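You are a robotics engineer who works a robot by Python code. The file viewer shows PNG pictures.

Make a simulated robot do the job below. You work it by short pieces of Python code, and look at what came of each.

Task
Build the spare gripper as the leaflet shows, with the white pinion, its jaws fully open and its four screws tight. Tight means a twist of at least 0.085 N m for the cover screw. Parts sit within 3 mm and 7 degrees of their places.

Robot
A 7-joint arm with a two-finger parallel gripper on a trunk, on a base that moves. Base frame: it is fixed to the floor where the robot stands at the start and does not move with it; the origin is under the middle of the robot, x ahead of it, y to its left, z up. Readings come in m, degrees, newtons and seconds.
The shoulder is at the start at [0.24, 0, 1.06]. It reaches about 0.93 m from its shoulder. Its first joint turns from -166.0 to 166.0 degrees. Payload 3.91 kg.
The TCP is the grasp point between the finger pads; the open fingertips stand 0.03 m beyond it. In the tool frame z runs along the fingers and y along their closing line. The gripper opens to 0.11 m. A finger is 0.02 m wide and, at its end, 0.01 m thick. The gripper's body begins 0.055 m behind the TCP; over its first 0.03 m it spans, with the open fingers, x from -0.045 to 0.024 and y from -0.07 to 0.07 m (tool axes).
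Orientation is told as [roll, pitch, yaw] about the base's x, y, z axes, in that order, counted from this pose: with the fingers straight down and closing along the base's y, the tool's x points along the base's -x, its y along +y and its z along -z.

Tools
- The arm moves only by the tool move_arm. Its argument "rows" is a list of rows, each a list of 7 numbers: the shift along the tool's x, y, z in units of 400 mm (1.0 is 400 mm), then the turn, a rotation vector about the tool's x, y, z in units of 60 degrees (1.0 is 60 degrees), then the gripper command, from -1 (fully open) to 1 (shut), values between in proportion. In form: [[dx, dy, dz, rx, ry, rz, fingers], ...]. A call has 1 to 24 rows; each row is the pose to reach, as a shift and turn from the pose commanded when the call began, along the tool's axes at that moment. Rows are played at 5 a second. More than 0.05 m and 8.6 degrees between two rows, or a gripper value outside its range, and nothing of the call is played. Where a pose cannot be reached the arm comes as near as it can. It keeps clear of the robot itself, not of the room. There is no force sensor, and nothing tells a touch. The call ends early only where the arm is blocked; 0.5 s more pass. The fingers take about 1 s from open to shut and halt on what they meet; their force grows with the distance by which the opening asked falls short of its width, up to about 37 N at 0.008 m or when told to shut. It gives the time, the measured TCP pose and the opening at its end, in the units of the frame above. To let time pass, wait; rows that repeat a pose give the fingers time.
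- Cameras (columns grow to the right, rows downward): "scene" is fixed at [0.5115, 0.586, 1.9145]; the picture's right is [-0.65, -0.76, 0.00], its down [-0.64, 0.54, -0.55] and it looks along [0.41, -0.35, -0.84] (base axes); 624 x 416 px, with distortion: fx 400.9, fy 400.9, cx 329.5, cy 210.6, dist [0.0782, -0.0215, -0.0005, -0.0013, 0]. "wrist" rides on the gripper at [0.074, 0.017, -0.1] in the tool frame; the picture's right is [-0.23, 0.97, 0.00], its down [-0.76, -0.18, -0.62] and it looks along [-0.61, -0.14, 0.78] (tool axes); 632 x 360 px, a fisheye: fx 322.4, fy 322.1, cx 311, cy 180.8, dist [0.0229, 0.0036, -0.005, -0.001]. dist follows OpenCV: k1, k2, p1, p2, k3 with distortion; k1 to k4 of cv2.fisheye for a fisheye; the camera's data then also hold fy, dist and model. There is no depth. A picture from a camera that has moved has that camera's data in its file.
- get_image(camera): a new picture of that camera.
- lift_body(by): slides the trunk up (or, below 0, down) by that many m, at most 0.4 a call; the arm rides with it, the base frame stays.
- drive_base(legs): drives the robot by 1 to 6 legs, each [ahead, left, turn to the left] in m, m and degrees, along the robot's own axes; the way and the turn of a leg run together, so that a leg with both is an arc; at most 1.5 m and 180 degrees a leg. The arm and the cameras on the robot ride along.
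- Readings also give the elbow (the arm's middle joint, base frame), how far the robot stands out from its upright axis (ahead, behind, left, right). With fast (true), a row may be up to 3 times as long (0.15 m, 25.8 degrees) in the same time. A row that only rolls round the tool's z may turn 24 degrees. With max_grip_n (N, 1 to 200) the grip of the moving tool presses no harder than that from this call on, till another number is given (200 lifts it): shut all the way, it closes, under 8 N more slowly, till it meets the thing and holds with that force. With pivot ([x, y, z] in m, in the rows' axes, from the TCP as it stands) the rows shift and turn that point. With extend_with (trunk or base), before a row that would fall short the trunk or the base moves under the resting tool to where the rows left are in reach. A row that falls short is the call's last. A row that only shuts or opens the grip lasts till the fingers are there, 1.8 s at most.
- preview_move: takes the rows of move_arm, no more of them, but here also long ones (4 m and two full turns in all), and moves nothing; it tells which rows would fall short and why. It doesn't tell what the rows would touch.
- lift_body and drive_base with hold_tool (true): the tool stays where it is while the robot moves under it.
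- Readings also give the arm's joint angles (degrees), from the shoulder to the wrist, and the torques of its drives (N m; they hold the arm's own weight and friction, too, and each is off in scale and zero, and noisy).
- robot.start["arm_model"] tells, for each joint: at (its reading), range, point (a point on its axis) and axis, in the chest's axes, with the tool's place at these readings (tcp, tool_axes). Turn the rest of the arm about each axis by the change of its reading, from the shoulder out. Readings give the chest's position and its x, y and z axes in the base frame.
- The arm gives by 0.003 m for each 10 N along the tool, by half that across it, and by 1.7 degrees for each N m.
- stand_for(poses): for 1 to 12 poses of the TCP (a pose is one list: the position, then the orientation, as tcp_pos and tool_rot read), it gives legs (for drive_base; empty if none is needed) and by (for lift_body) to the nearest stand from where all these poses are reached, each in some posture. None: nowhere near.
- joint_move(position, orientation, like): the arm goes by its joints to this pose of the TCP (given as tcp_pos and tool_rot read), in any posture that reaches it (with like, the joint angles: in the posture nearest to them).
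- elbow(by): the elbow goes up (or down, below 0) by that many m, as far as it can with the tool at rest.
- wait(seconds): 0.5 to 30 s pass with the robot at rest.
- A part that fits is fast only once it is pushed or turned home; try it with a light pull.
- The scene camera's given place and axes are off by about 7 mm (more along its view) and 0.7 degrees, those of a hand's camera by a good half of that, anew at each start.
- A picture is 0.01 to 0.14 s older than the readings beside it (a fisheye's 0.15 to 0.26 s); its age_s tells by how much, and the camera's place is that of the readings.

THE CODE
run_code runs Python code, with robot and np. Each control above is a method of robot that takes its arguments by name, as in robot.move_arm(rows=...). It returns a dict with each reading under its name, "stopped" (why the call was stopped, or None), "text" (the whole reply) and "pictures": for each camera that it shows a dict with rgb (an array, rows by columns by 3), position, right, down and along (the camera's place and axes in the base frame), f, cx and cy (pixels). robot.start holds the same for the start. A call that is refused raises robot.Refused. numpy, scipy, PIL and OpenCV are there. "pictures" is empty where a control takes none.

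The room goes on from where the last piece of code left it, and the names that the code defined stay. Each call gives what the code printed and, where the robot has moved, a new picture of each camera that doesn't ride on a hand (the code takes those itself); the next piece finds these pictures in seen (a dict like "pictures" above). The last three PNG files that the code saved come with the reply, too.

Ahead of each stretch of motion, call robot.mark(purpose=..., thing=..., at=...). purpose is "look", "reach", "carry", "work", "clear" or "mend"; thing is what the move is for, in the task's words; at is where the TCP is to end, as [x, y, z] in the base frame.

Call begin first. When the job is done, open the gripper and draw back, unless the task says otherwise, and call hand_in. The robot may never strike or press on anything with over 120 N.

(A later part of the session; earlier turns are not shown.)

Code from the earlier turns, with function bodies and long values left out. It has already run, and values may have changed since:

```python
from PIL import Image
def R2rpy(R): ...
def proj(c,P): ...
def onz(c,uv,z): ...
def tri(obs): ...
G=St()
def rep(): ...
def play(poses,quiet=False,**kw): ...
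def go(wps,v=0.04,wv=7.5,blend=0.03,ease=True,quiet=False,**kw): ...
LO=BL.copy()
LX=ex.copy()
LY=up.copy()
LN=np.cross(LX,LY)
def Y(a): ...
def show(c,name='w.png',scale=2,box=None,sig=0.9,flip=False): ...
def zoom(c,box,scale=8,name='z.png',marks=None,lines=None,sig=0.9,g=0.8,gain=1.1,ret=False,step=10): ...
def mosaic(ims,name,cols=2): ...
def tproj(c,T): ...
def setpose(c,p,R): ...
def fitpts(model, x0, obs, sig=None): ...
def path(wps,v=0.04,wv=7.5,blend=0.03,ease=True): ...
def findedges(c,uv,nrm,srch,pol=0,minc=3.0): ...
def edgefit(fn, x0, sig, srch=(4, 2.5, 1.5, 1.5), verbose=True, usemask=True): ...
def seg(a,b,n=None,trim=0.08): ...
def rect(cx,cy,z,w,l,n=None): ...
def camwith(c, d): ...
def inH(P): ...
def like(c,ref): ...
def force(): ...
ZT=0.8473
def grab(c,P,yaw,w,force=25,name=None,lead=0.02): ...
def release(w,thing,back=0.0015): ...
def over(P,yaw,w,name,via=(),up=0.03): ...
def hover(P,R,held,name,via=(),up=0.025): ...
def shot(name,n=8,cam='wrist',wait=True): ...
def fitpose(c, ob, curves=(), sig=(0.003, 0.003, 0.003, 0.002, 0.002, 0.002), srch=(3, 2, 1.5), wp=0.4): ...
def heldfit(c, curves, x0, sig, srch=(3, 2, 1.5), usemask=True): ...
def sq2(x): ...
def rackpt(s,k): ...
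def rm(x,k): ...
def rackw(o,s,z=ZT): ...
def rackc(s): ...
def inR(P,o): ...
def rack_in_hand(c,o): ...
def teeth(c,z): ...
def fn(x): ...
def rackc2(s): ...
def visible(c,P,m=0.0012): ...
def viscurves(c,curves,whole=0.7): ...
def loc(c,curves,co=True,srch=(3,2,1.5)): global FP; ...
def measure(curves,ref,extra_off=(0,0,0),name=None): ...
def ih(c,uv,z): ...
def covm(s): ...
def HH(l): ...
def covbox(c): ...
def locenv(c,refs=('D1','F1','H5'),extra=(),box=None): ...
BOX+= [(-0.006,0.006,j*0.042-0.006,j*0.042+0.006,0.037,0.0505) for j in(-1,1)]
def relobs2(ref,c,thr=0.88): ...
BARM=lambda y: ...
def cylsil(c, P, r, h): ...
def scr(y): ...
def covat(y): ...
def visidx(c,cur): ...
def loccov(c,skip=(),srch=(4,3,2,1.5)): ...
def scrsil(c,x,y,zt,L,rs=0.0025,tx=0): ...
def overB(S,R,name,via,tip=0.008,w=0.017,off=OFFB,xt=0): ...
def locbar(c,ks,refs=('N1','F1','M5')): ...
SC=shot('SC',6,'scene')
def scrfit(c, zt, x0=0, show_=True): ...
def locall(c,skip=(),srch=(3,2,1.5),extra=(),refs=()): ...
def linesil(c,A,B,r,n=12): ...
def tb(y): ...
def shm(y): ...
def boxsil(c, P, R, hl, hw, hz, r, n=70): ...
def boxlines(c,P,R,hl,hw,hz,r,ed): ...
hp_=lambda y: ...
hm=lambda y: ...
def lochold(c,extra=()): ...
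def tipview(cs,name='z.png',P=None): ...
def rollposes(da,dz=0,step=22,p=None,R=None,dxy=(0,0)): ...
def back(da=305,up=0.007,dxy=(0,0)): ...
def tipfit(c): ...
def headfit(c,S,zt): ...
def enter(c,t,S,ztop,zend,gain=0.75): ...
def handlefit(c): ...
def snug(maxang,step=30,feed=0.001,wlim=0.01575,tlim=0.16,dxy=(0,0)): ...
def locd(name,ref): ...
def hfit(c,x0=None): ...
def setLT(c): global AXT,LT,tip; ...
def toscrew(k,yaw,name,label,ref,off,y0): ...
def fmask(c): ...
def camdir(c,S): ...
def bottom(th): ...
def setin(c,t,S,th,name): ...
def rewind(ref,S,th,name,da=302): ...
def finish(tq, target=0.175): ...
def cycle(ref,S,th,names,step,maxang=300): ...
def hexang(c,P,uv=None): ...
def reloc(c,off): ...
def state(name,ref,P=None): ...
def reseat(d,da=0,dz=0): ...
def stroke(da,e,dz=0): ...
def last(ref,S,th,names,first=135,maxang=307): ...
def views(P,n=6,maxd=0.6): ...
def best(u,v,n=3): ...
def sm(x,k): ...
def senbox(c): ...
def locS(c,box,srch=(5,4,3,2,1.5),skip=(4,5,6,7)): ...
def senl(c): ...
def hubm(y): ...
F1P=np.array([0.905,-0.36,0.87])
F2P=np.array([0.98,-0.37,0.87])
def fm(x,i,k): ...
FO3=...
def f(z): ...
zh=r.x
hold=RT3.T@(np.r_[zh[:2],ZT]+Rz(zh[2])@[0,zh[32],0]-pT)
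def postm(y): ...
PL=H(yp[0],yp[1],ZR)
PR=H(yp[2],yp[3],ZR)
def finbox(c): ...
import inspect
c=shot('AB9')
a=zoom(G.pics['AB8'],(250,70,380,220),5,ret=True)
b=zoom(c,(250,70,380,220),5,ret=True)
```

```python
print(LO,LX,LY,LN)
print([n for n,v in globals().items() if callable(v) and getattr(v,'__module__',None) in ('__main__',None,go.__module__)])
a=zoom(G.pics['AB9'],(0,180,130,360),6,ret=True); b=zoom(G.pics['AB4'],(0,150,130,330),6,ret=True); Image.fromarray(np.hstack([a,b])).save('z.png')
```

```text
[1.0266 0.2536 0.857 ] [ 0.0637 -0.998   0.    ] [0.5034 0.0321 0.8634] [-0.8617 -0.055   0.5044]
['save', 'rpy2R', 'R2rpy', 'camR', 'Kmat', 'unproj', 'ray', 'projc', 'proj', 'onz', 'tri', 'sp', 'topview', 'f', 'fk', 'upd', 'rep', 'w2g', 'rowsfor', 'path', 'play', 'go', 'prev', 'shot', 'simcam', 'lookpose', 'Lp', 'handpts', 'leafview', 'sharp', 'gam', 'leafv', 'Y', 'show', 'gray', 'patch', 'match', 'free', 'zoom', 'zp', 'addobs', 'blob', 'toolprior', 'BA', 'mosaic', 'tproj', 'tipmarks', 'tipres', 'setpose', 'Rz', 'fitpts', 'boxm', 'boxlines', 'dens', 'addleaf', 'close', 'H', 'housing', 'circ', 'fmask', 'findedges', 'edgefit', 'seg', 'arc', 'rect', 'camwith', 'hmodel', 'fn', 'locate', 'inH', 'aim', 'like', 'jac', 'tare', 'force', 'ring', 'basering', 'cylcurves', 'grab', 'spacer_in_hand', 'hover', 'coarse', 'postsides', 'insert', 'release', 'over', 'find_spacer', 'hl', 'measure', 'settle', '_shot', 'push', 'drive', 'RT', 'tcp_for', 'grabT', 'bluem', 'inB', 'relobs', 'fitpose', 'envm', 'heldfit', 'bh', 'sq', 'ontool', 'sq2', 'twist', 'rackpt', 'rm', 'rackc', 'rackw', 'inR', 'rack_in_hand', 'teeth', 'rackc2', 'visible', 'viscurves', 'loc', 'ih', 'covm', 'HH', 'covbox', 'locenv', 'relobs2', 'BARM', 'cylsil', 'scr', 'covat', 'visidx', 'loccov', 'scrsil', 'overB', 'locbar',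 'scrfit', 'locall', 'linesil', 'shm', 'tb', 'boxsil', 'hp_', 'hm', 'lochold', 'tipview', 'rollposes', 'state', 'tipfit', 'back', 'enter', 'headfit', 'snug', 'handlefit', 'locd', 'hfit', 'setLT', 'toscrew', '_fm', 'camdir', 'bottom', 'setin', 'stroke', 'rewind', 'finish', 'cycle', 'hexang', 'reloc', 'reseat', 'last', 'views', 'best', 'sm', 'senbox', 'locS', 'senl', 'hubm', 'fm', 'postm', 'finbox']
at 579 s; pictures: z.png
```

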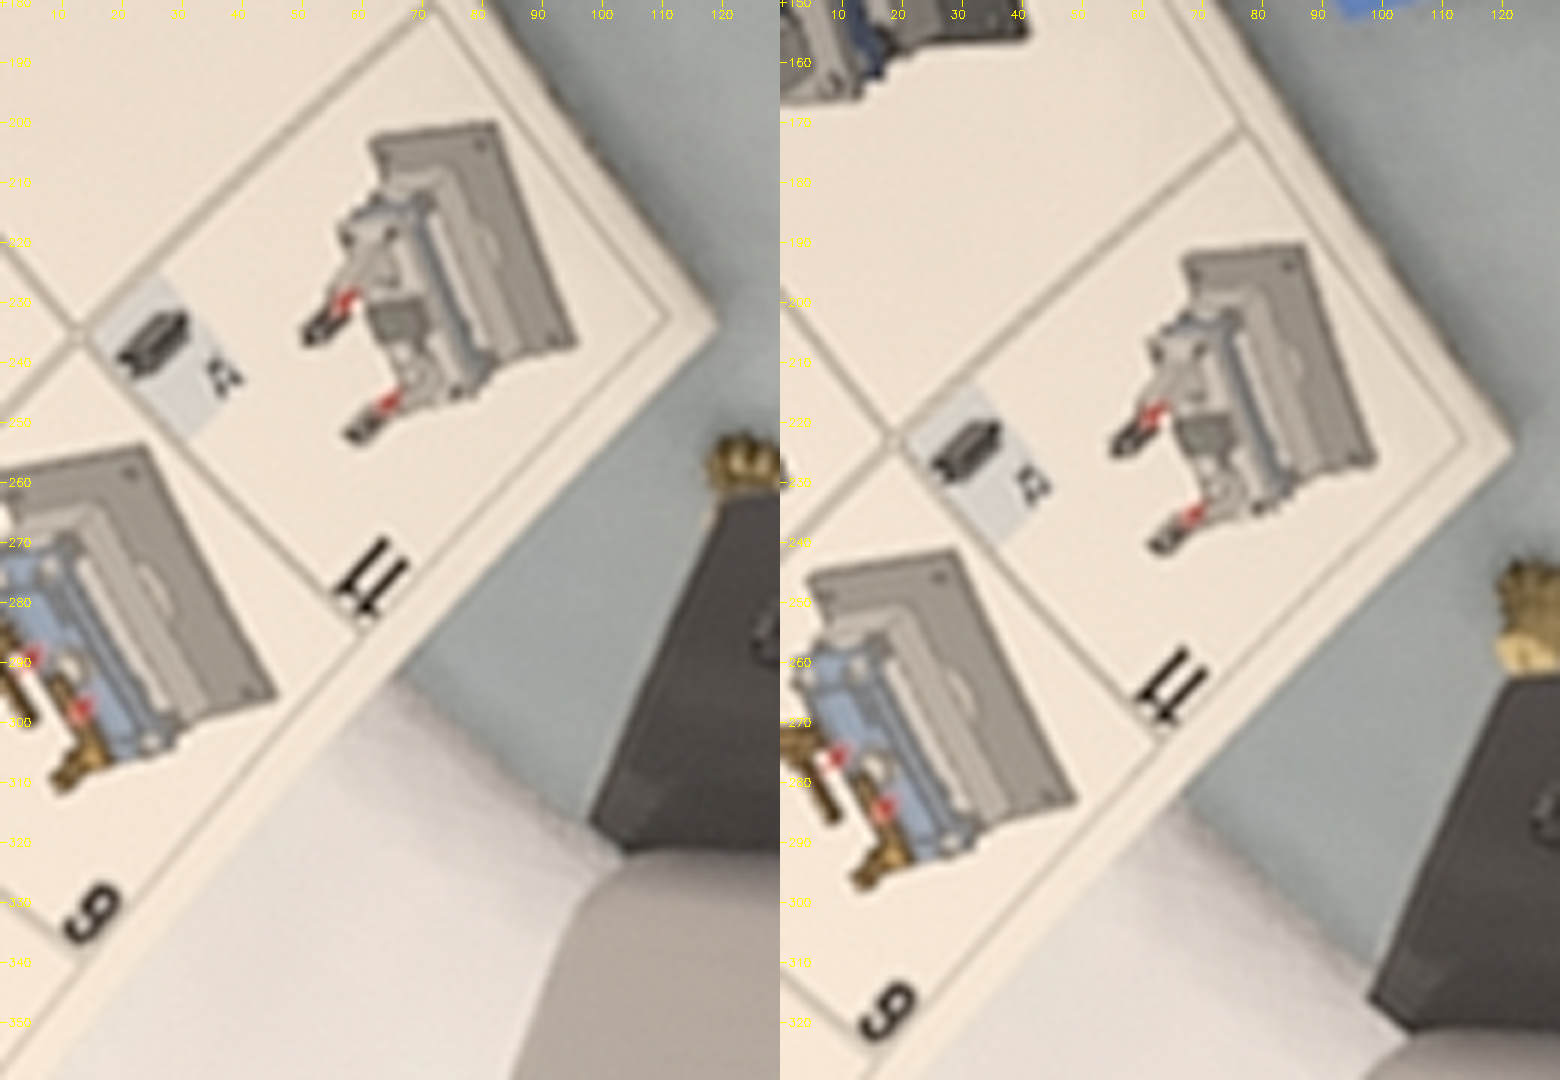

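```python
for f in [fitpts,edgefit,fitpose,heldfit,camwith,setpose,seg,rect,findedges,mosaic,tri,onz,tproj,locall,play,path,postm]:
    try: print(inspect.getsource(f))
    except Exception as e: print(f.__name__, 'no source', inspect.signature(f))
print(FO3); print(zh); print(F1P,F2P)
```

```text
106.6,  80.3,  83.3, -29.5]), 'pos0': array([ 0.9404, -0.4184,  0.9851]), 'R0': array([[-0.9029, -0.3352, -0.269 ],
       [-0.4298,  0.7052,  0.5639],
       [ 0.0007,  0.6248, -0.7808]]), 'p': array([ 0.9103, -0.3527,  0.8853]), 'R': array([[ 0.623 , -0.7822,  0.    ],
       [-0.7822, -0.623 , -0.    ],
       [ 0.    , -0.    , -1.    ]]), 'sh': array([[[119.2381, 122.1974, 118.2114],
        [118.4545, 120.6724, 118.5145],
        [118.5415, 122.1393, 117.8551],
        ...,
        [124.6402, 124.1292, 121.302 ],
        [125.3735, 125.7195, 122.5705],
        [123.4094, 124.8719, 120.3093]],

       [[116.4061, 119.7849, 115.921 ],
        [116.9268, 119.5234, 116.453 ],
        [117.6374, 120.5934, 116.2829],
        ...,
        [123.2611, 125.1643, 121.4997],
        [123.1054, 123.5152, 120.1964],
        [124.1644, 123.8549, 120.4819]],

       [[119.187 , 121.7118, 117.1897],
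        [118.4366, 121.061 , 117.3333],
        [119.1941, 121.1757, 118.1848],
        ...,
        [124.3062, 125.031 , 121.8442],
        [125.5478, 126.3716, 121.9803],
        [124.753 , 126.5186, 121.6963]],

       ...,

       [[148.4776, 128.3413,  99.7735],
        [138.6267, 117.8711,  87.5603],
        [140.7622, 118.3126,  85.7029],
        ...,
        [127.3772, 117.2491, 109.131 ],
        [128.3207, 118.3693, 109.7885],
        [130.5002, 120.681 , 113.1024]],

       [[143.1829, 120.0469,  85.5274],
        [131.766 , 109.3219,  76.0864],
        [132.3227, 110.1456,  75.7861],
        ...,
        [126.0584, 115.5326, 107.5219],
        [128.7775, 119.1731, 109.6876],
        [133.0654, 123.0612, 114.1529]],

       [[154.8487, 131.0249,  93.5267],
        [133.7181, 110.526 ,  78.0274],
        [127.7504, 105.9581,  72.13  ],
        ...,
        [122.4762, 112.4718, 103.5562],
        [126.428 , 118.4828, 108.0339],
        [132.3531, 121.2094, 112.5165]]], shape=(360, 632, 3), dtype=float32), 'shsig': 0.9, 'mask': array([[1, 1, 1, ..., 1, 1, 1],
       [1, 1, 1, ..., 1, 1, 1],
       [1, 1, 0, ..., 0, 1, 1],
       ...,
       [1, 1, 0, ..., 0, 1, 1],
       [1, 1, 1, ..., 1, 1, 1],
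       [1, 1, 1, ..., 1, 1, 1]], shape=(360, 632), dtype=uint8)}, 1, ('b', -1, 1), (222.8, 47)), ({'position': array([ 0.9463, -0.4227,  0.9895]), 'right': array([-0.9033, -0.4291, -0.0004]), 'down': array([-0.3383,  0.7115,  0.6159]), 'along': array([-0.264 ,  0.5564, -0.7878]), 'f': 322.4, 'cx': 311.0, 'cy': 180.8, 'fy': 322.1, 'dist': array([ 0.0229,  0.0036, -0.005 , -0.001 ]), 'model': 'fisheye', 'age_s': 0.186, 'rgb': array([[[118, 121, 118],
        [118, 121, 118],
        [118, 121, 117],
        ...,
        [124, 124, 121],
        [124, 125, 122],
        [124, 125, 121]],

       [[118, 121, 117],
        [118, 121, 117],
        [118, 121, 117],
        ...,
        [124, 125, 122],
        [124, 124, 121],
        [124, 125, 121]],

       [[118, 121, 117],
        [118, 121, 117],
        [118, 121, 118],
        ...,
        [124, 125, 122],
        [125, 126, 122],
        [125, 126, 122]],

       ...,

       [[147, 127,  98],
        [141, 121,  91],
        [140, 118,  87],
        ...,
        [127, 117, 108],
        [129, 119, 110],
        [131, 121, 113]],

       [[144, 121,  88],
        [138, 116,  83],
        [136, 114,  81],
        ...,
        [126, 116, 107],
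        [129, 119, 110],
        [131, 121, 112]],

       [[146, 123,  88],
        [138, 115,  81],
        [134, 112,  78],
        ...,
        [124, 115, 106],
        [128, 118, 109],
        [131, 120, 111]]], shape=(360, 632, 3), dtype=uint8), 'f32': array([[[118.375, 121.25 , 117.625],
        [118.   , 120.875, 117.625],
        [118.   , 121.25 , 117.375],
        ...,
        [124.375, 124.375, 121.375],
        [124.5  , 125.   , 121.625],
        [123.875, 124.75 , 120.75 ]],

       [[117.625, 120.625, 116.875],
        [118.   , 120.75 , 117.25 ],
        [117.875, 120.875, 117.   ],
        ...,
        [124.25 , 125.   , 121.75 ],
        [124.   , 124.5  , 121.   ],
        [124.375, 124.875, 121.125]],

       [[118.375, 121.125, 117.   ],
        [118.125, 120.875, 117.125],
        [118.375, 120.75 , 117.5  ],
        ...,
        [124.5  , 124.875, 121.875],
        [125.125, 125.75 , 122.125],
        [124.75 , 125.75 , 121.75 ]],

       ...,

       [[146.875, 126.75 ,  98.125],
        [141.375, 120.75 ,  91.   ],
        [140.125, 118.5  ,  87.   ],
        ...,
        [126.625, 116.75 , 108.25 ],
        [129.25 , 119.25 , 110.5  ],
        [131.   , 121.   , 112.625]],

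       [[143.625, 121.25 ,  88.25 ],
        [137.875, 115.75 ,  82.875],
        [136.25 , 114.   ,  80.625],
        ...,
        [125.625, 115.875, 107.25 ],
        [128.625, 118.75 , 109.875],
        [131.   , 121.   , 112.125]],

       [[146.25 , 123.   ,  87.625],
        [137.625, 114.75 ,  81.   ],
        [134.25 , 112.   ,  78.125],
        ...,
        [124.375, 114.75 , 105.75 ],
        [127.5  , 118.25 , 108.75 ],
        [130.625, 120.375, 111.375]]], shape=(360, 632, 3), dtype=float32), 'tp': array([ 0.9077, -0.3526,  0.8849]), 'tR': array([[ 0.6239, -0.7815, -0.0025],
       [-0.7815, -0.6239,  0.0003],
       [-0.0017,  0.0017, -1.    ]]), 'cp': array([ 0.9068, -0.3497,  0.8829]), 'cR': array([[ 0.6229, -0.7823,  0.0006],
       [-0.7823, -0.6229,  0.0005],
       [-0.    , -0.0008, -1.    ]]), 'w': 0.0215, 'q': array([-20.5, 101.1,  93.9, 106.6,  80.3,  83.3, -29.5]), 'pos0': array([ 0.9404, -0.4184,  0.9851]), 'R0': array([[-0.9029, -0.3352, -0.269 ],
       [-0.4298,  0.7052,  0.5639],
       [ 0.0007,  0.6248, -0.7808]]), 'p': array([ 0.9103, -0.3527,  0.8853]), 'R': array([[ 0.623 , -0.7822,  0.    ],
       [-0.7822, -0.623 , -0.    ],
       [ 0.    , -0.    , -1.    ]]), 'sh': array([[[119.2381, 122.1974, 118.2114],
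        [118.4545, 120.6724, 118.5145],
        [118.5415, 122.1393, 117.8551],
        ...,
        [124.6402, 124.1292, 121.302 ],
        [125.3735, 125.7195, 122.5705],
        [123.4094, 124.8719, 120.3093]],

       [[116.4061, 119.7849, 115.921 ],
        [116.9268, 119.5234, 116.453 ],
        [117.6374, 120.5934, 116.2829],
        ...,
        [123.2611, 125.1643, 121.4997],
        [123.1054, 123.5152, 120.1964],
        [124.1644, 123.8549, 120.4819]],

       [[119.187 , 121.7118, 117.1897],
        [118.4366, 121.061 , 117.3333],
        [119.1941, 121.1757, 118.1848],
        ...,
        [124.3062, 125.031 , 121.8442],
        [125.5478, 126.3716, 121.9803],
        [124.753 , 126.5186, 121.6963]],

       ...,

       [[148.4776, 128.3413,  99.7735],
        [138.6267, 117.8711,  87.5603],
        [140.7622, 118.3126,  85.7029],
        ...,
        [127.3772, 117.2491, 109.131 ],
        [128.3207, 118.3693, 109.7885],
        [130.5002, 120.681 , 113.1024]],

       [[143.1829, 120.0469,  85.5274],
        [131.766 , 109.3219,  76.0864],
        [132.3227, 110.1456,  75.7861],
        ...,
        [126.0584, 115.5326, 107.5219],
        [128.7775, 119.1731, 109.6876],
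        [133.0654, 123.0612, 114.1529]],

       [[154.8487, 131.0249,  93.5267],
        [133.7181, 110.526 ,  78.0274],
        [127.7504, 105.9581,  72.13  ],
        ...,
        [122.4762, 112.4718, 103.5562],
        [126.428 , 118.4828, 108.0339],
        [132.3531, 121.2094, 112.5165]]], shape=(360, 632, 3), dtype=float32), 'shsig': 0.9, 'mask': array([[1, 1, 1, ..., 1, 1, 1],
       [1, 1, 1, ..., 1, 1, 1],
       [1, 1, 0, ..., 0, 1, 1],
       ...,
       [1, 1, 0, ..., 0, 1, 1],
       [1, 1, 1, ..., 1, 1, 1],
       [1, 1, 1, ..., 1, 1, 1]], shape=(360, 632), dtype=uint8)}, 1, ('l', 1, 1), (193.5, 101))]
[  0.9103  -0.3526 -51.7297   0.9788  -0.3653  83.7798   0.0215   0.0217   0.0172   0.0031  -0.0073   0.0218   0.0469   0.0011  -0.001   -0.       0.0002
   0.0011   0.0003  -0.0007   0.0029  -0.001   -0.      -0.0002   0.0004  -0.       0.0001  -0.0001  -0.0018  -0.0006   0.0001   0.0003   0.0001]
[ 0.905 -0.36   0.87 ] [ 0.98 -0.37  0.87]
at 579 s; pictures: none, as the robot has not moved
```

```python
nm={id(v):k for k,v in G.pics.items()}
print([(nm.get(id(o[0])),)+tuple(o[1:]) for o in FO3])
```

```text
[('AA1', 0, ('b', -1, 1), (413.5, 165)), ('AA1', 0, ('b', 1, 1), (427.3, 154)), ('AA1', 0, ('l', 1, 1), (432, 161.5)), ('AA1', 0, ('l', 1, -1), (442, 173)), ('AA1', 0, ('t', -1, 1), (427, 188.3)), ('AA1', 0, ('t', 1, 1), (435, 182.7)), ('AA1', 0, ('t', 1, -1), (445, 193.3)), ('AA1', 0, ('t', -1, -1), (438.5, 198.7)), ('H1', 0, ('b', 1, -1), (145, 84)), ('H1', 0, ('b', -1, -1), (165.5, 106)), ('H1', 0, ('l', 1, -1), (133, 93.5)), ('H1', 0, ('l', 1, 1), (116, 114)), ('H1', 0, ('t', 1, -1), (120, 124.5)), ('H1', 0, ('t', -1, -1), (131.5, 137)), ('H1', 0, ('t', -1, 1), (113.5, 156)), ('H1', 0, ('t', 1, 1), (103, 144.5)), ('Z9', 0, ('b', -1, 1), (576, 98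)), ('Z9', 0, ('b', 1, 1), (587.5, 88.3)), ('Z9', 0, ('t', -1, 1), (602, 113.5)), ('Z9', 0, ('t', 1, 1), (607.5, 109.3)), ('Z9', 0, ('t', -1, -1), (606, 127)), ('AA1', 1, ('b', 1, -1), (431.5, 102)), ('AA1', 1, ('b', -1, -1), (450, 101.5)), ('AA1', 1, ('b', 1, 1), (428, 120)), ('AA1', 1, ('l', 1, -1), (436.5, 109)), ('AA1', 1, ('l', 1, 1), (434, 127.5)), ('AA1', 1, ('t', 1, -1), (455, 123)), ('AA1', 1, ('t', -1, -1), (465.5, 123)), ('AA1', 1, ('t', -1, 1), (460.5, 143)), ('AA1', 1, ('t', 1, 1), (450.5, 142.5)), ('H1', 1, ('b', -1, 1), (76, 78)), ('H1', 1, ('b', 1, 1), (80.5, 104)), ('H1', 1, ('l', 1, 1), (67.5, 115)), ('H1', 1, ('t', -1, -1), (15, 111)), ('H1', 1, ('t', -1, 1), (37.5, 112.5)), ('H1', 1, ('t', 1, 1), (41.5, 126.5)), ('Z9', 1, ('b', 1, -1), (598.5, 38)), ('Z9', 1, ('b', 1, 1), (594, 54)), ('Z9', 1, ('l', 1, -1), (607, 44.5)), ('Z9', 1, ('l', 1, 1), (603.5, 60)), ('AB2', 0, ('b', 1, 1), (292, 84.3)), ('AB2', 0, ('b', 1, -1), (326, 77.5)), ('AB2', 0, ('l', 1, 1), (290.5, 95)), ('AB2', 0, ('l', 1, -1), (327.5, 87.7)), ('AB2', 0, ('t', 1, 1), (293, 131)), ('AB2', 0, ('t', 1, -1), (333, 122.7)), ('AB2', 0, ('t', -1, 1), (296.7, 147.5)), ('AB2', 0, ('t', -1, -1), (336.5, 140.7)), ('AB2', 1, ('t', -1, -1), (178.8, 35.3)), ('AB2', 1, ('t', -1, 1), (221, 56.5)), ('AB2', 1, ('t', 1, -1), (173.5, 55)), ('AB2', 1, ('t', 1, 1), (211, 73.5)), ('AB2', 1, ('b', -1, 1), (243, 30)), ('AB3', 0, ('b', 1, 1), (289, 118)), ('AB3', 0, ('b', 1, -1), (333.5, 109)), ('AB3', 0, ('l', 1, 1), (287.7, 135)), ('AB3', 0, ('l', 1, -1), (336.3, 125.3)), ('AB3', 0, ('t', 1, 1), (287.5, 190.5)), ('AB3', 0, ('t', -1, 1), (294.5, 211.3)), ('AB3', 1, ('t', -1, -1), (127.7, 65.7)), ('AB3', 1, ('t', -1, 1), (185.8, 94)), ('AB3', 1, ('t', 1, -1), (122, 92.5)), ('AB3', 1, ('b', -1, 1), (222.8, 47)),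 ('AB3', 1, ('l', 1, 1), (193.5, 101))]
at 579 s; pictures: none, as the robot has not moved
```

```python
print(onz(SC,np.array([[442,108],[507,55],[394,160]]),ZT))
ZF=inH(G.pics['AB9']['p']+G.pics['AB9']['R']@hold)[2]; PLf=G.pics['AB9']['p']+G.pics['AB9']['R']@hold
release(0.035,'left finger',0.0075)
F2=np.r_[zh[3:5],ZT]; yf2=zh[5]
robot.mark(purpose='reach',thing='right finger',at=list(F2+[0,0,0.037]))
OFF=np.array([0.0035,-0.003,0.002])
p=G.p.copy()
AC1=over(F2+[0,0,0.084],yf2,0.035,'AC1',via=[(p+[0,0,0.05],None,None,0.025),(p+[0.01,-0.02,0.075]),(np.array([0.93,-0.25,1.03]),Y(86))],up=0.035)
show(AC1,'w.png')
```

```text
[[ 1.1294 -0.4859  0.8473]
 [ 1.164  -0.9215  0.8473]
 [ 1.0654 -0.1676  0.8473]]
Traceback (most recent call last):
  File "code226", line 8, in <module>
    AC1=over(F2+[0,0,0.084],yf2,0.035,'AC1',via=[(p+[0,0,0.05],None,None,0.025),(p+[0.01,-0.02,0.075]),(np.array([0.93,-0.25,1.03]),Y(86))],up=0.035)
  File "code43", line 7, in over
    go(list(via)+[(p+[0,0,up],Y(yaw) if np.isscalar(yaw) else yaw,w2g(w)),(p,None,None,0.025)],blend=0.02)
    ~~^^^^^^^^^^^^^^^^^^^^^^^^^^^^^^^^^^^^^^^^^^^^^^^^^^^^^^^^^^^^^^^^^^^^^^^^^^^^^^^^^^^^^^^^^^^^^^^^^^^^
  File "code6", line 51, in go
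    def go(wps,v=0.04,wv=7.5,blend=0.03,ease=True,quiet=False,**kw): return play(path(wps,v,wv,blend,ease),quiet,**kw)
                                                                                 ~~~~^^^^^^^^^^^^^^^^^^^^^
  File "code18", line 8, in path
    rv=Rot.from_matrix(Rs[i].T@Rs[i+1]).as_rotvec(degrees=True)
                       ~~~~~~~^~~~~~~~
ValueError: matmul: Input operand 1 does not have enough dimensions (has 0, gufunc core with signature (n?,k),(k,m?)->(n?,m?) requires 1)
at 580 s; pictures: scene
```

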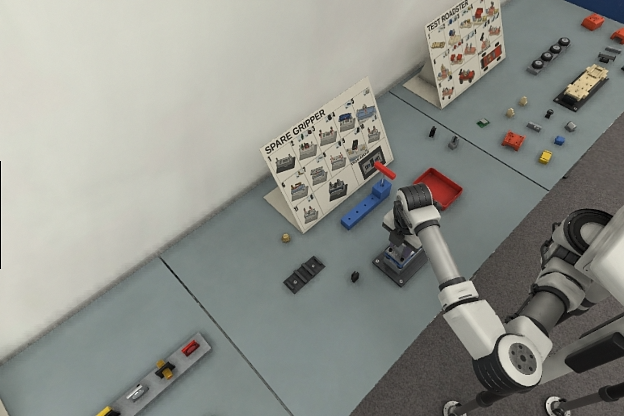

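```python
c=shot('AC0',wait=False); rep()
a=zoom(G.pics['AB9'],(250,70,380,220),5,ret=True); b=zoom(c,(250,70,380,220),5,ret=True); Image.fromarray(np.hstack([a,b])).save('z.png')
p=G.p.copy()
AC1=over(F2+[0,0,0.084],float(yf2),0.035,'AC1',via=[(p+[0,0,0.05],None,None,0.025),(p+[0.01,-0.02,0.075],),(np.array([0.93,-0.25,1.03]),Y(86))],up=0.035)
show(AC1,'w.png')
```

```text
t 579.8 tcp [0.7823 0.1143 0.9758] rot [0.6, 0.1, 94.4] w 0.0358 | err mm [ 0.3 -1.8  4.3] deg [-0.07  0.37 -0.01] stop None
   q [-97.5 101.7  76.3 123.8  72.2  95.   61.4] tq [-0.7, 13.74, -8.24, -5.02, -0.13, 0.23, -0.01] elbow [0.4421, 0.2321, 1.1431] chest [0.3836, -0.1267, 1.0603]
t 584.2 tcp [ 0.9761 -0.3652  0.9327] rot [0.3, 0.0, 83.8] w 0.0358 | err mm [ 0.8 -2.9  3.4] deg [0.03 0.3  0.02] stop None
   q [-15.  102.8  91.5  90.2  76.9  88.6  25.7] tq [-1.13, 18.12, -9.48, -4.39, -0.11, 0.1, -0.02] elbow [0.8261, -0.0382, 1.1403] chest [0.3835, -0.1267, 1.0607]
at 585 s; pictures: scene, z.png, w.png
```

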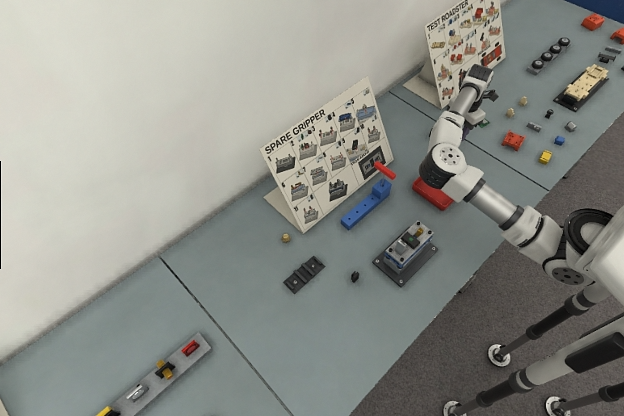

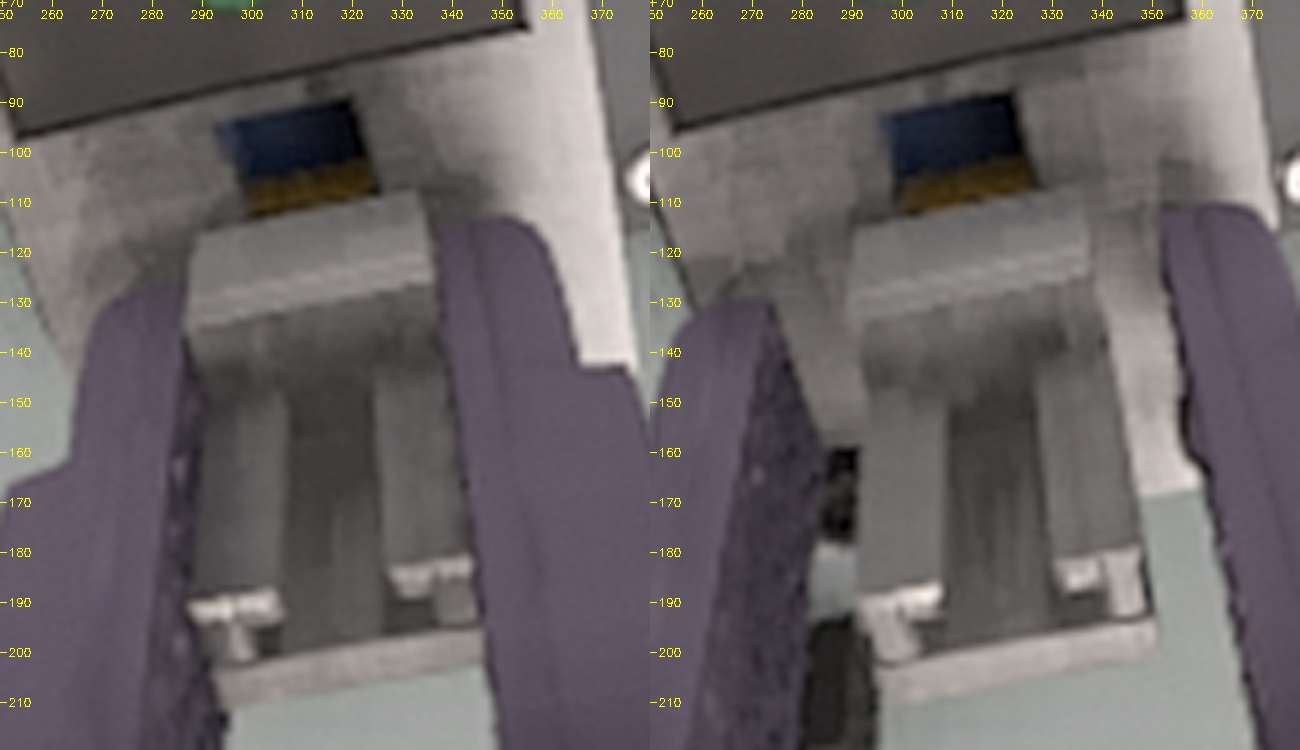

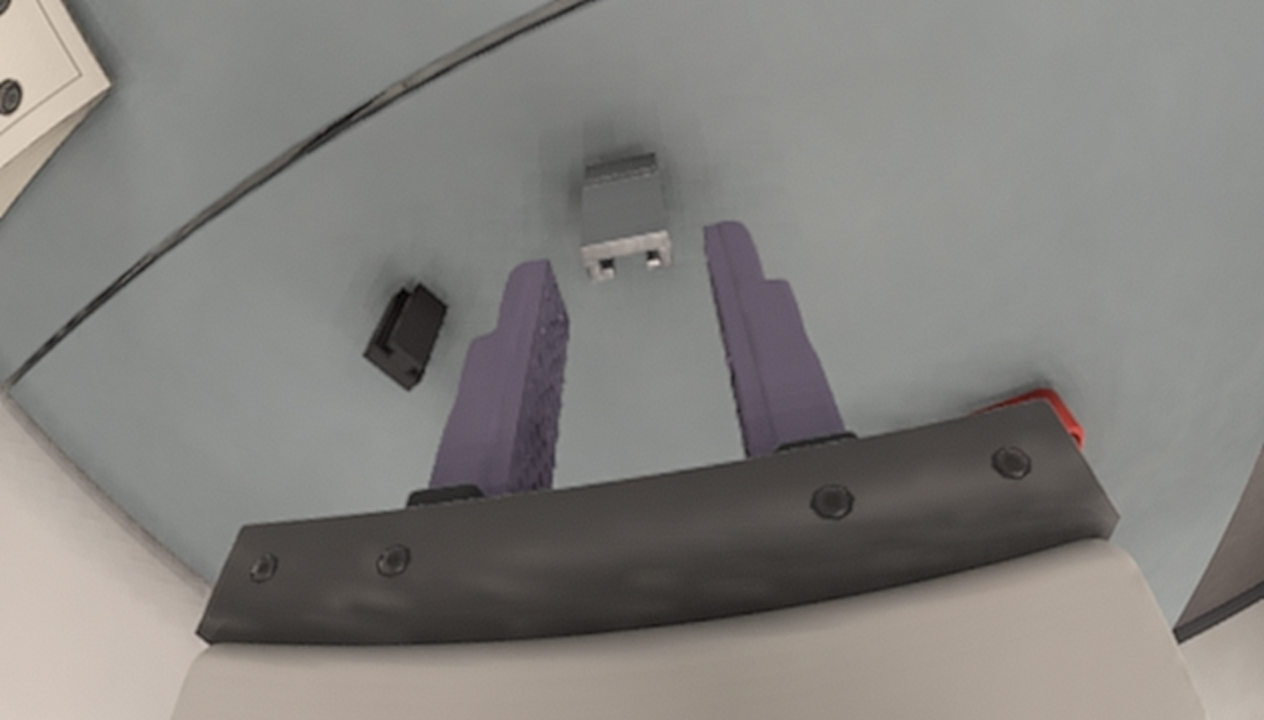

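```python
ks=[(l,f,s) for l in 'blt' for f in (1,-1) for s in (1,-1)]
mk=[proj(AC1,fm(zh,1,k))[0] for k in ks]
for k,m in zip(ks,mk): print(k,np.round(m,1))
a=zoom(AC1,(275,62,350,150),11,marks=mk,ret=True); b=zoom(AC1,(170,125,240,205),11,ret=True,g=0.5)
mosaic([a,b],'z.png')
```

```text
('b', 1, 1) [335.5 106. ]
('b', 1, -1) [302.4 112.8]
('b', -1, 1) [328.7  75.1]
('b', -1, -1) [294.   82.6]
('l', 1, 1) [337.3 118.1]
('l', 1, -1) [301.7 125.3]
('l', -1, 1) [330.1  85.1]
('l', -1, -1) [292.6  93.1]
('t', 1, 1) [338.6 131.6]
('t', 1, -1) [296.6 140. ]
('t', -1, 1) [334.7 113.5]
('t', -1, -1) [291.3 122.4]
at 585 s; pictures: z.png
```

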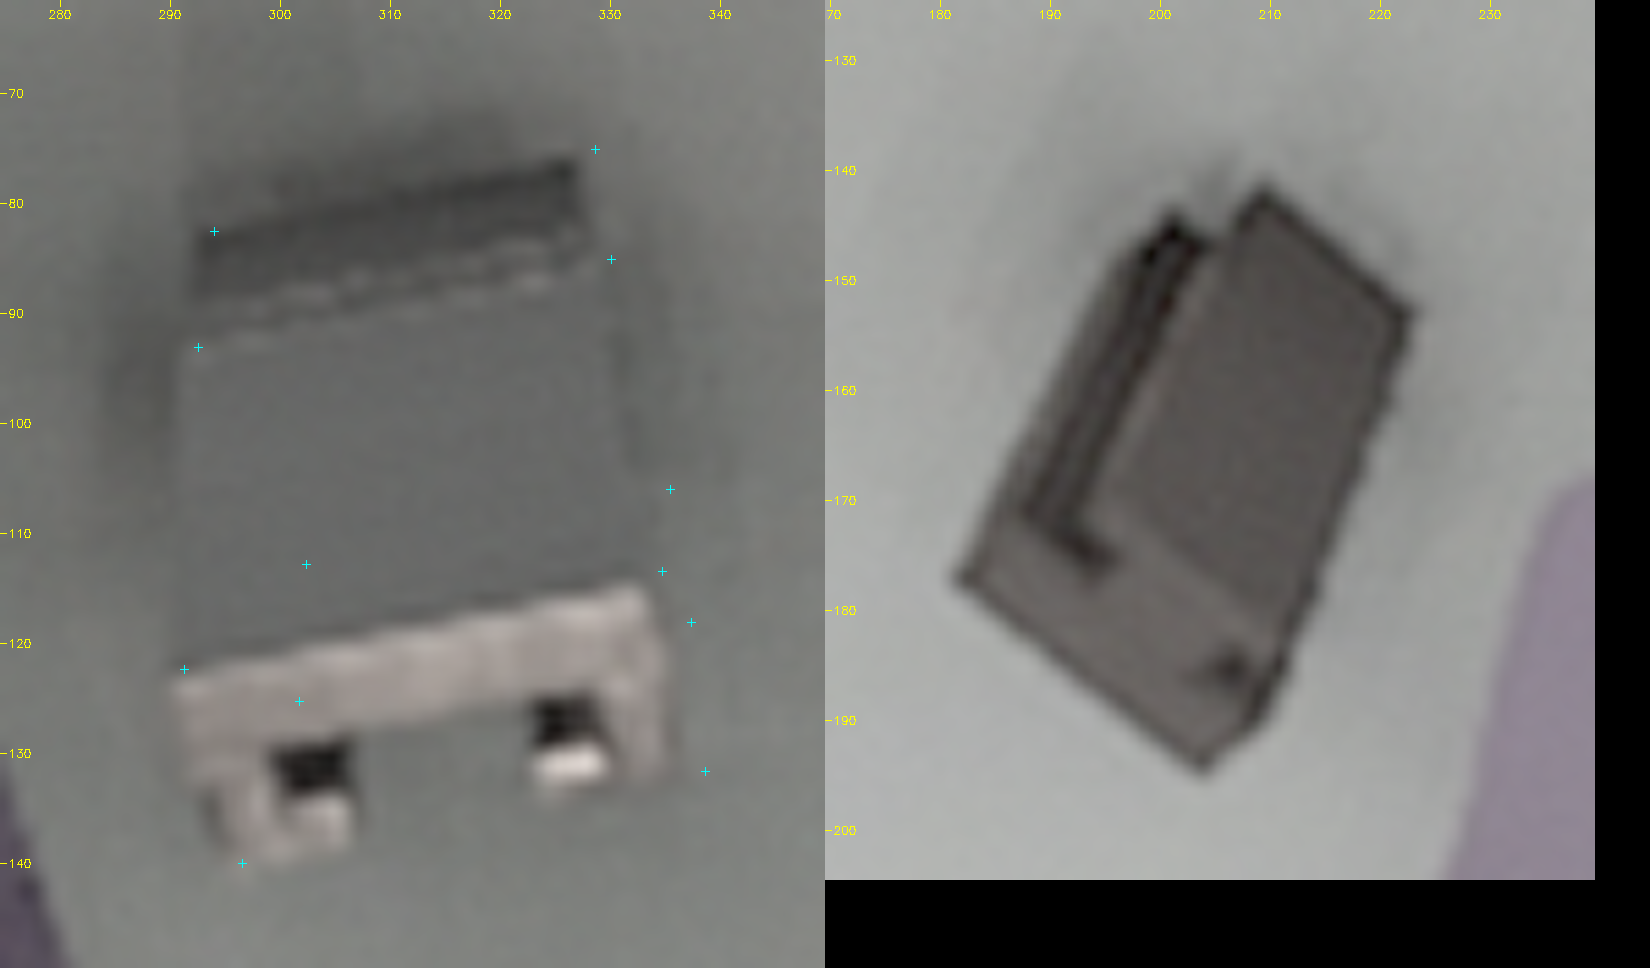

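```python
from scipy.optimize import least_squares
ob=[(('b',-1,1),(327,75.8)),(('b',-1,-1),(292.3,83.0)),(('t',-1,1),(333,114.3)),(('t',-1,-1),(290,123)),(('t',1,1),(336.3,132.3)),(('t',1,-1),(295,140.5))]
def f(x):
    z=zh.copy(); z[3:6]=x[:3]
    return np.concatenate([proj(AC1,fm(z,1,k)+[0,0,x[3]])[0]-u for k,u in ob]+[[x[3]/0.001*0.5]])
r=least_squares(f,np.r_[zh[3:6],0],x_scale=[.001,.001,1,.001]); print(r.x,np.round(r.fun,1))
F2=np.r_[r.x[:2],ZT+r.x[3]]; yf2=float(r.x[2]); OB_AC1=ob
AC2=grab(AC1,F2+[0,0,0.038],yf2,0.035,30,'AC2',lead=0.03)
z=zh.copy(); z[3:6]=r.x[:3]; z2=z
mk=[proj(AC2,fm(z,1,k))[0] for k in ks]
for k,m in zip(ks,mk): print(k,np.round(m,1))
a=zoom(AC2,(265,90,375,230),7,marks=mk,ret=True); b=zoom(AC2,(110,150,230,290),7,ret=True,g=0.5)
mosaic([a,b],'z.png'); show(AC2,'w.png')
```

```text
[ 0.9799 -0.3651 83.5062 -0.0004] [ 0.2  0.   0.3  0.1 -0.2 -0.1 -0.4 -0.   0.4  0.  -0.2 -0.  -0.2]
t 587.1 tcp [ 0.9746 -0.3645  0.8857] rot [0.2, 0.1, 83.8] w 0.022 | err mm [-1.8 -2.4  2.8] deg [-0.08  0.21  0.29] stop None
   q [-15.1  99.5  95.   91.6  80.4  84.8  24.9] tq [-0.79, 17.32, -8.56, -3.71, -0.13, 0.18, -0.04] elbow [0.8297, -0.0376, 1.1171] chest [0.3834, -0.1267, 1.0608]
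('b', 1, 1) [341.2 143.7]
('b', 1, -1) [300.3 151.7]
('b', -1, 1) [333.2 106.8]
('b', -1, -1) [289.6 115.9]
('l', 1, 1) [343.9 162.7]
('l', 1, -1) [299.4 171. ]
('l', -1, 1) [335.5 123.3]
('l', -1, -1) [287.4 133.1]
('t', 1, 1) [346.9 190.8]
('t', 1, -1) [292.3 200.5]
('t', -1, 1) [342.4 169.5]
('t', -1, -1) [285.  180.2]
at 588 s; pictures: scene, z.png, w.png
```

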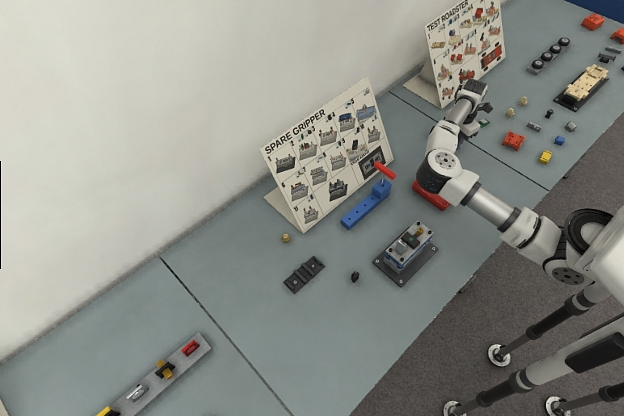

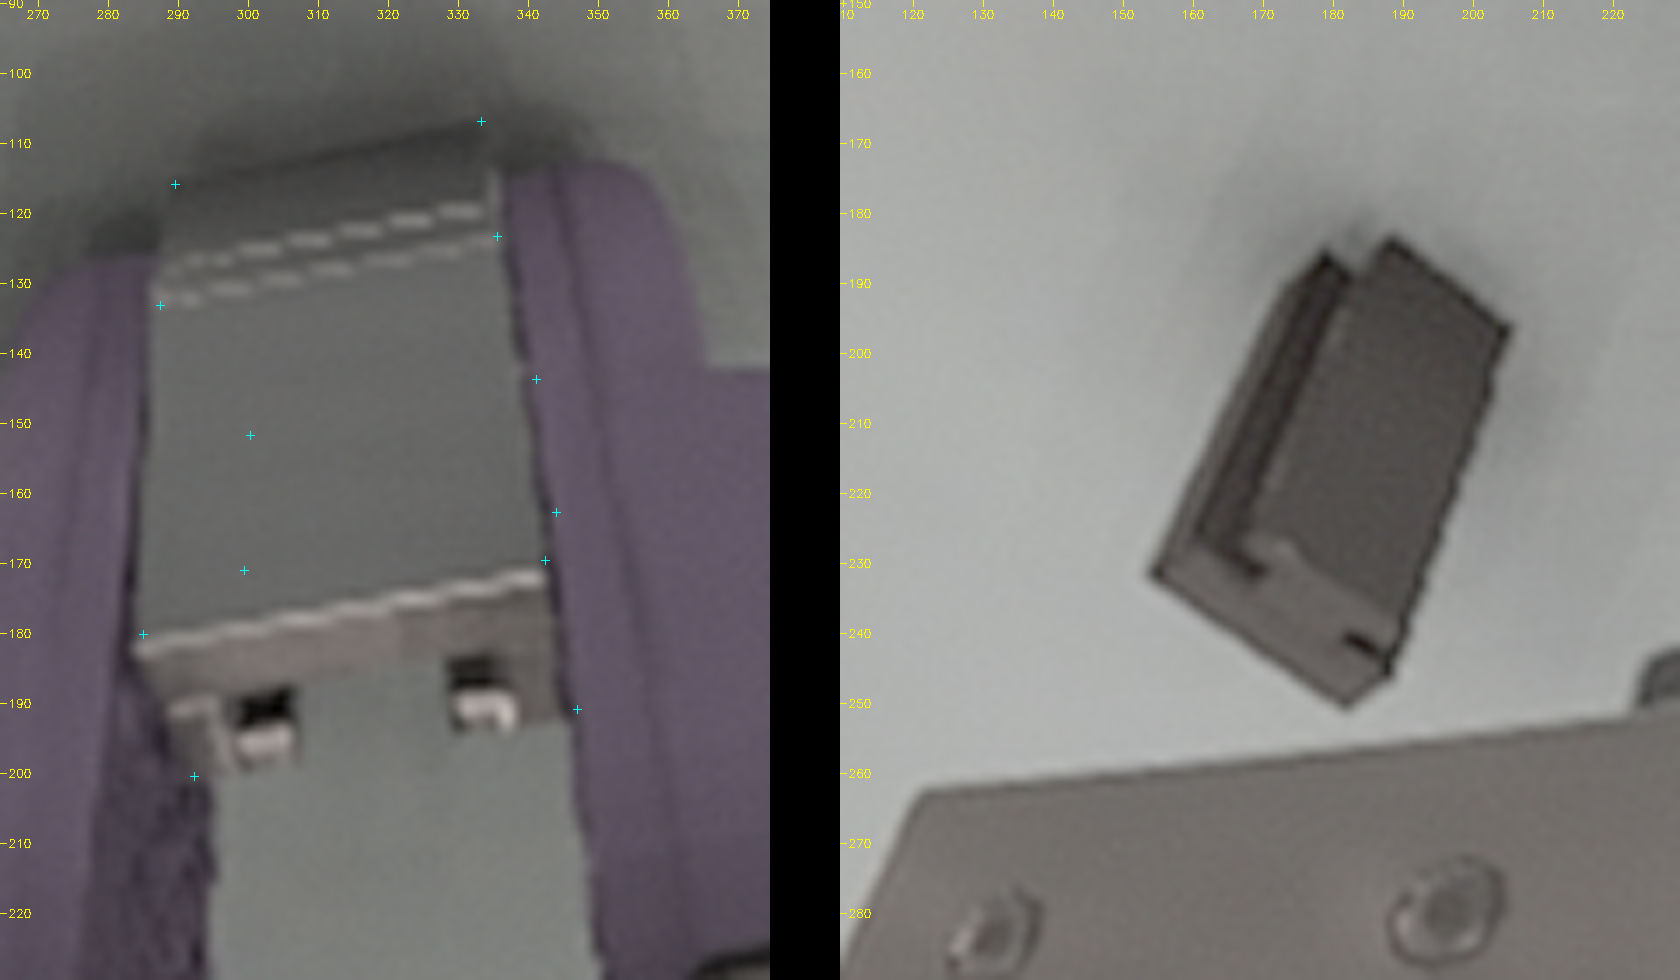

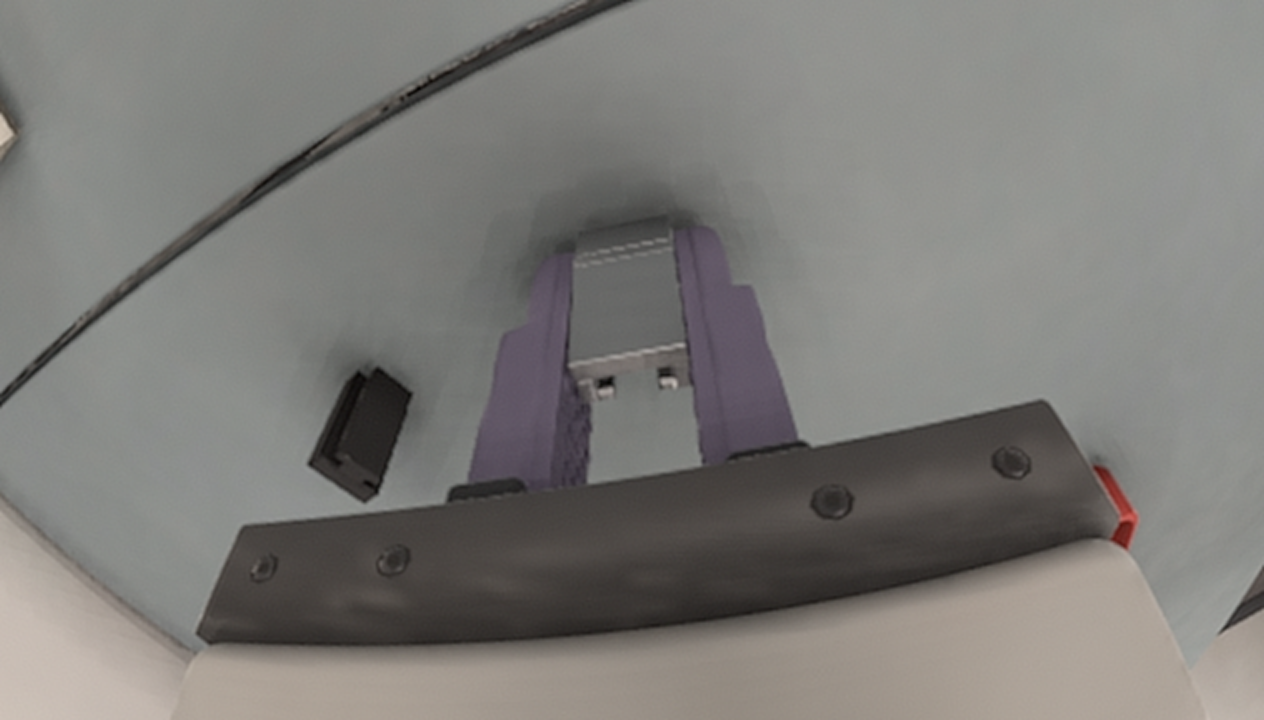

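```python
ob=[(('b',-1,1),(332.7,107.0)),(('b',-1,-1),(288.5,116.5)),(('t',-1,1),(342.3,170.7)),(('t',-1,-1),(283.5,181.3)),(('t',1,1),(346,192.5)),(('t',1,-1),(291.5,201.5))]
OB_AC2=ob
def f(x):
    z=zh.copy(); z[3:6]=x[:3]
    return np.concatenate([proj(AC2,fm(z,1,k)+[0,0,x[3]])[0]-u for k,u in ob]+[[(x[3]+0.0004)/0.002*0.5]])
r=least_squares(f,np.r_[F2[:2],yf2,0],x_scale=[.001,.001,1,.001]); print(r.x,np.round(r.fun,1))
h2=AC2['R'].T@(np.r_[r.x[:2],ZT+r.x[3]]-AC2['p']); print(h2*1000, R2rpy(AC2['R']))
J=r.jac; print(np.sqrt(np.diag(np.linalg.inv(J.T@J)))*0.5)
# for comparison the left finger fitted the same way
AB3=G.pics['AB3']; ob1=[(o[2],o[3]) for o in FO3 if o[0] is AB3 and o[1]==0]
def f1(x):
    z=zh.copy(); z[0:3]=x[:3]
    return np.concatenate([proj(AB3,fm(z,0,k)+[0,0,x[3]])[0]-u for k,u in ob1]+[[(x[3])/0.002*0.5]])
r1=least_squares(f1,np.r_[zh[:3],0],x_scale=[.001,.001,1,.001]); print(r1.x,np.round(r1.fun,1)); print(AB3['R'].T@(np.r_[r1.x[:2],ZT+r1.x[3]]-AB3['p'])*1000,R2rpy(AB3['R']))
print(inH(PR)*1000, inH(PL)*1000, inH(PLf)*1000)
```

```text
[ 0.9801 -0.3656 83.2866  0.0012] [ 0.   0.2  0.2 -0.3 -0.5  0.1  0.3  0.   0.3 -0.3 -0.4  0.2  0.4]
[ 0.4339 -0.2746 36.4342] [ 0.      0.     83.5062]
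[0.0001 0.0003 0.4459 0.0005]
[  0.9102  -0.3523 -52.1698   0.0015] [ 0.5 -0.5  0.  -0.1 -0.4 -0.  -0.4  0.4  0.3  0.7  0.  -0.6  0.4]
[-0.4123 -0.1683 36.4566] [ -0.       0.0003 128.5339]
[ -0.3314 -42.6916  50.5   ] [ 0.2609 41.1512 50.5   ] [ 0.0814 41.0298 39.5732]
at 588 s; pictures: none, as the robot has not moved
```

```python
hold=np.array([0.0004,-0.0003,0.0362])
robot.mark(purpose='carry',thing='right finger',at=list(PR+[0,0,0.025]))
OFF=np.array([0.0005,-0.004,0.0035])
BOX.append((-0.011,0.011,0.030,0.052,0.0396,0.057)); BOX.append((-0.011,0.011,0.038,0.0495,0.057,0.0865))
p=G.p.copy()
AC3=hover(PR+[0,0,0.004],94.7,hold,'AC3',via=[(p+[0,0,0.04],None,None,0.025),(p+[-0.03,0.06,0.12],)],up=0.03)
c=AC3; locS(c,finbox(c)); print(inH(c['p']+c['R']@hold)*1000)
zoom(c,(200,20,430,240),5,lines=[proj(c,l) for l in c['cv']]); show(c,'w.png')
```

```text
t 591.7 tcp [0.7863 0.0299 0.9913] rot [0.1, -0.2, 94.9] w 0.022 | err mm [-0.  -3.1  4.1] deg [0.19 0.12 0.2 ] stop None
   q [-89.1 100.2  70.7 130.6  69.6  97.8  44.9] tq [-1.02, 12.26, -7.66, -5.41, -0.11, 0.14, 0.01] elbow [0.4945, 0.2348, 1.1365] chest [0.3835, -0.1267, 1.0599]
pose: 0 pts 151 edge, med 0.66 px, sd mm [0.07 0.09 0.16] tool [0.7865 0.0283 0.9887] [-0.19 -0.22 94.91] -cmd [ 0.2 -4.6  1.5] [ 0.23 -0.17  0.21]
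[ -0.5679 -43.1558  52.4621]
z.png px = (X+.5)/5-.5+200, (Y+.5)/5-.5+20
at 592 s; pictures: scene, z.png, w.png
```

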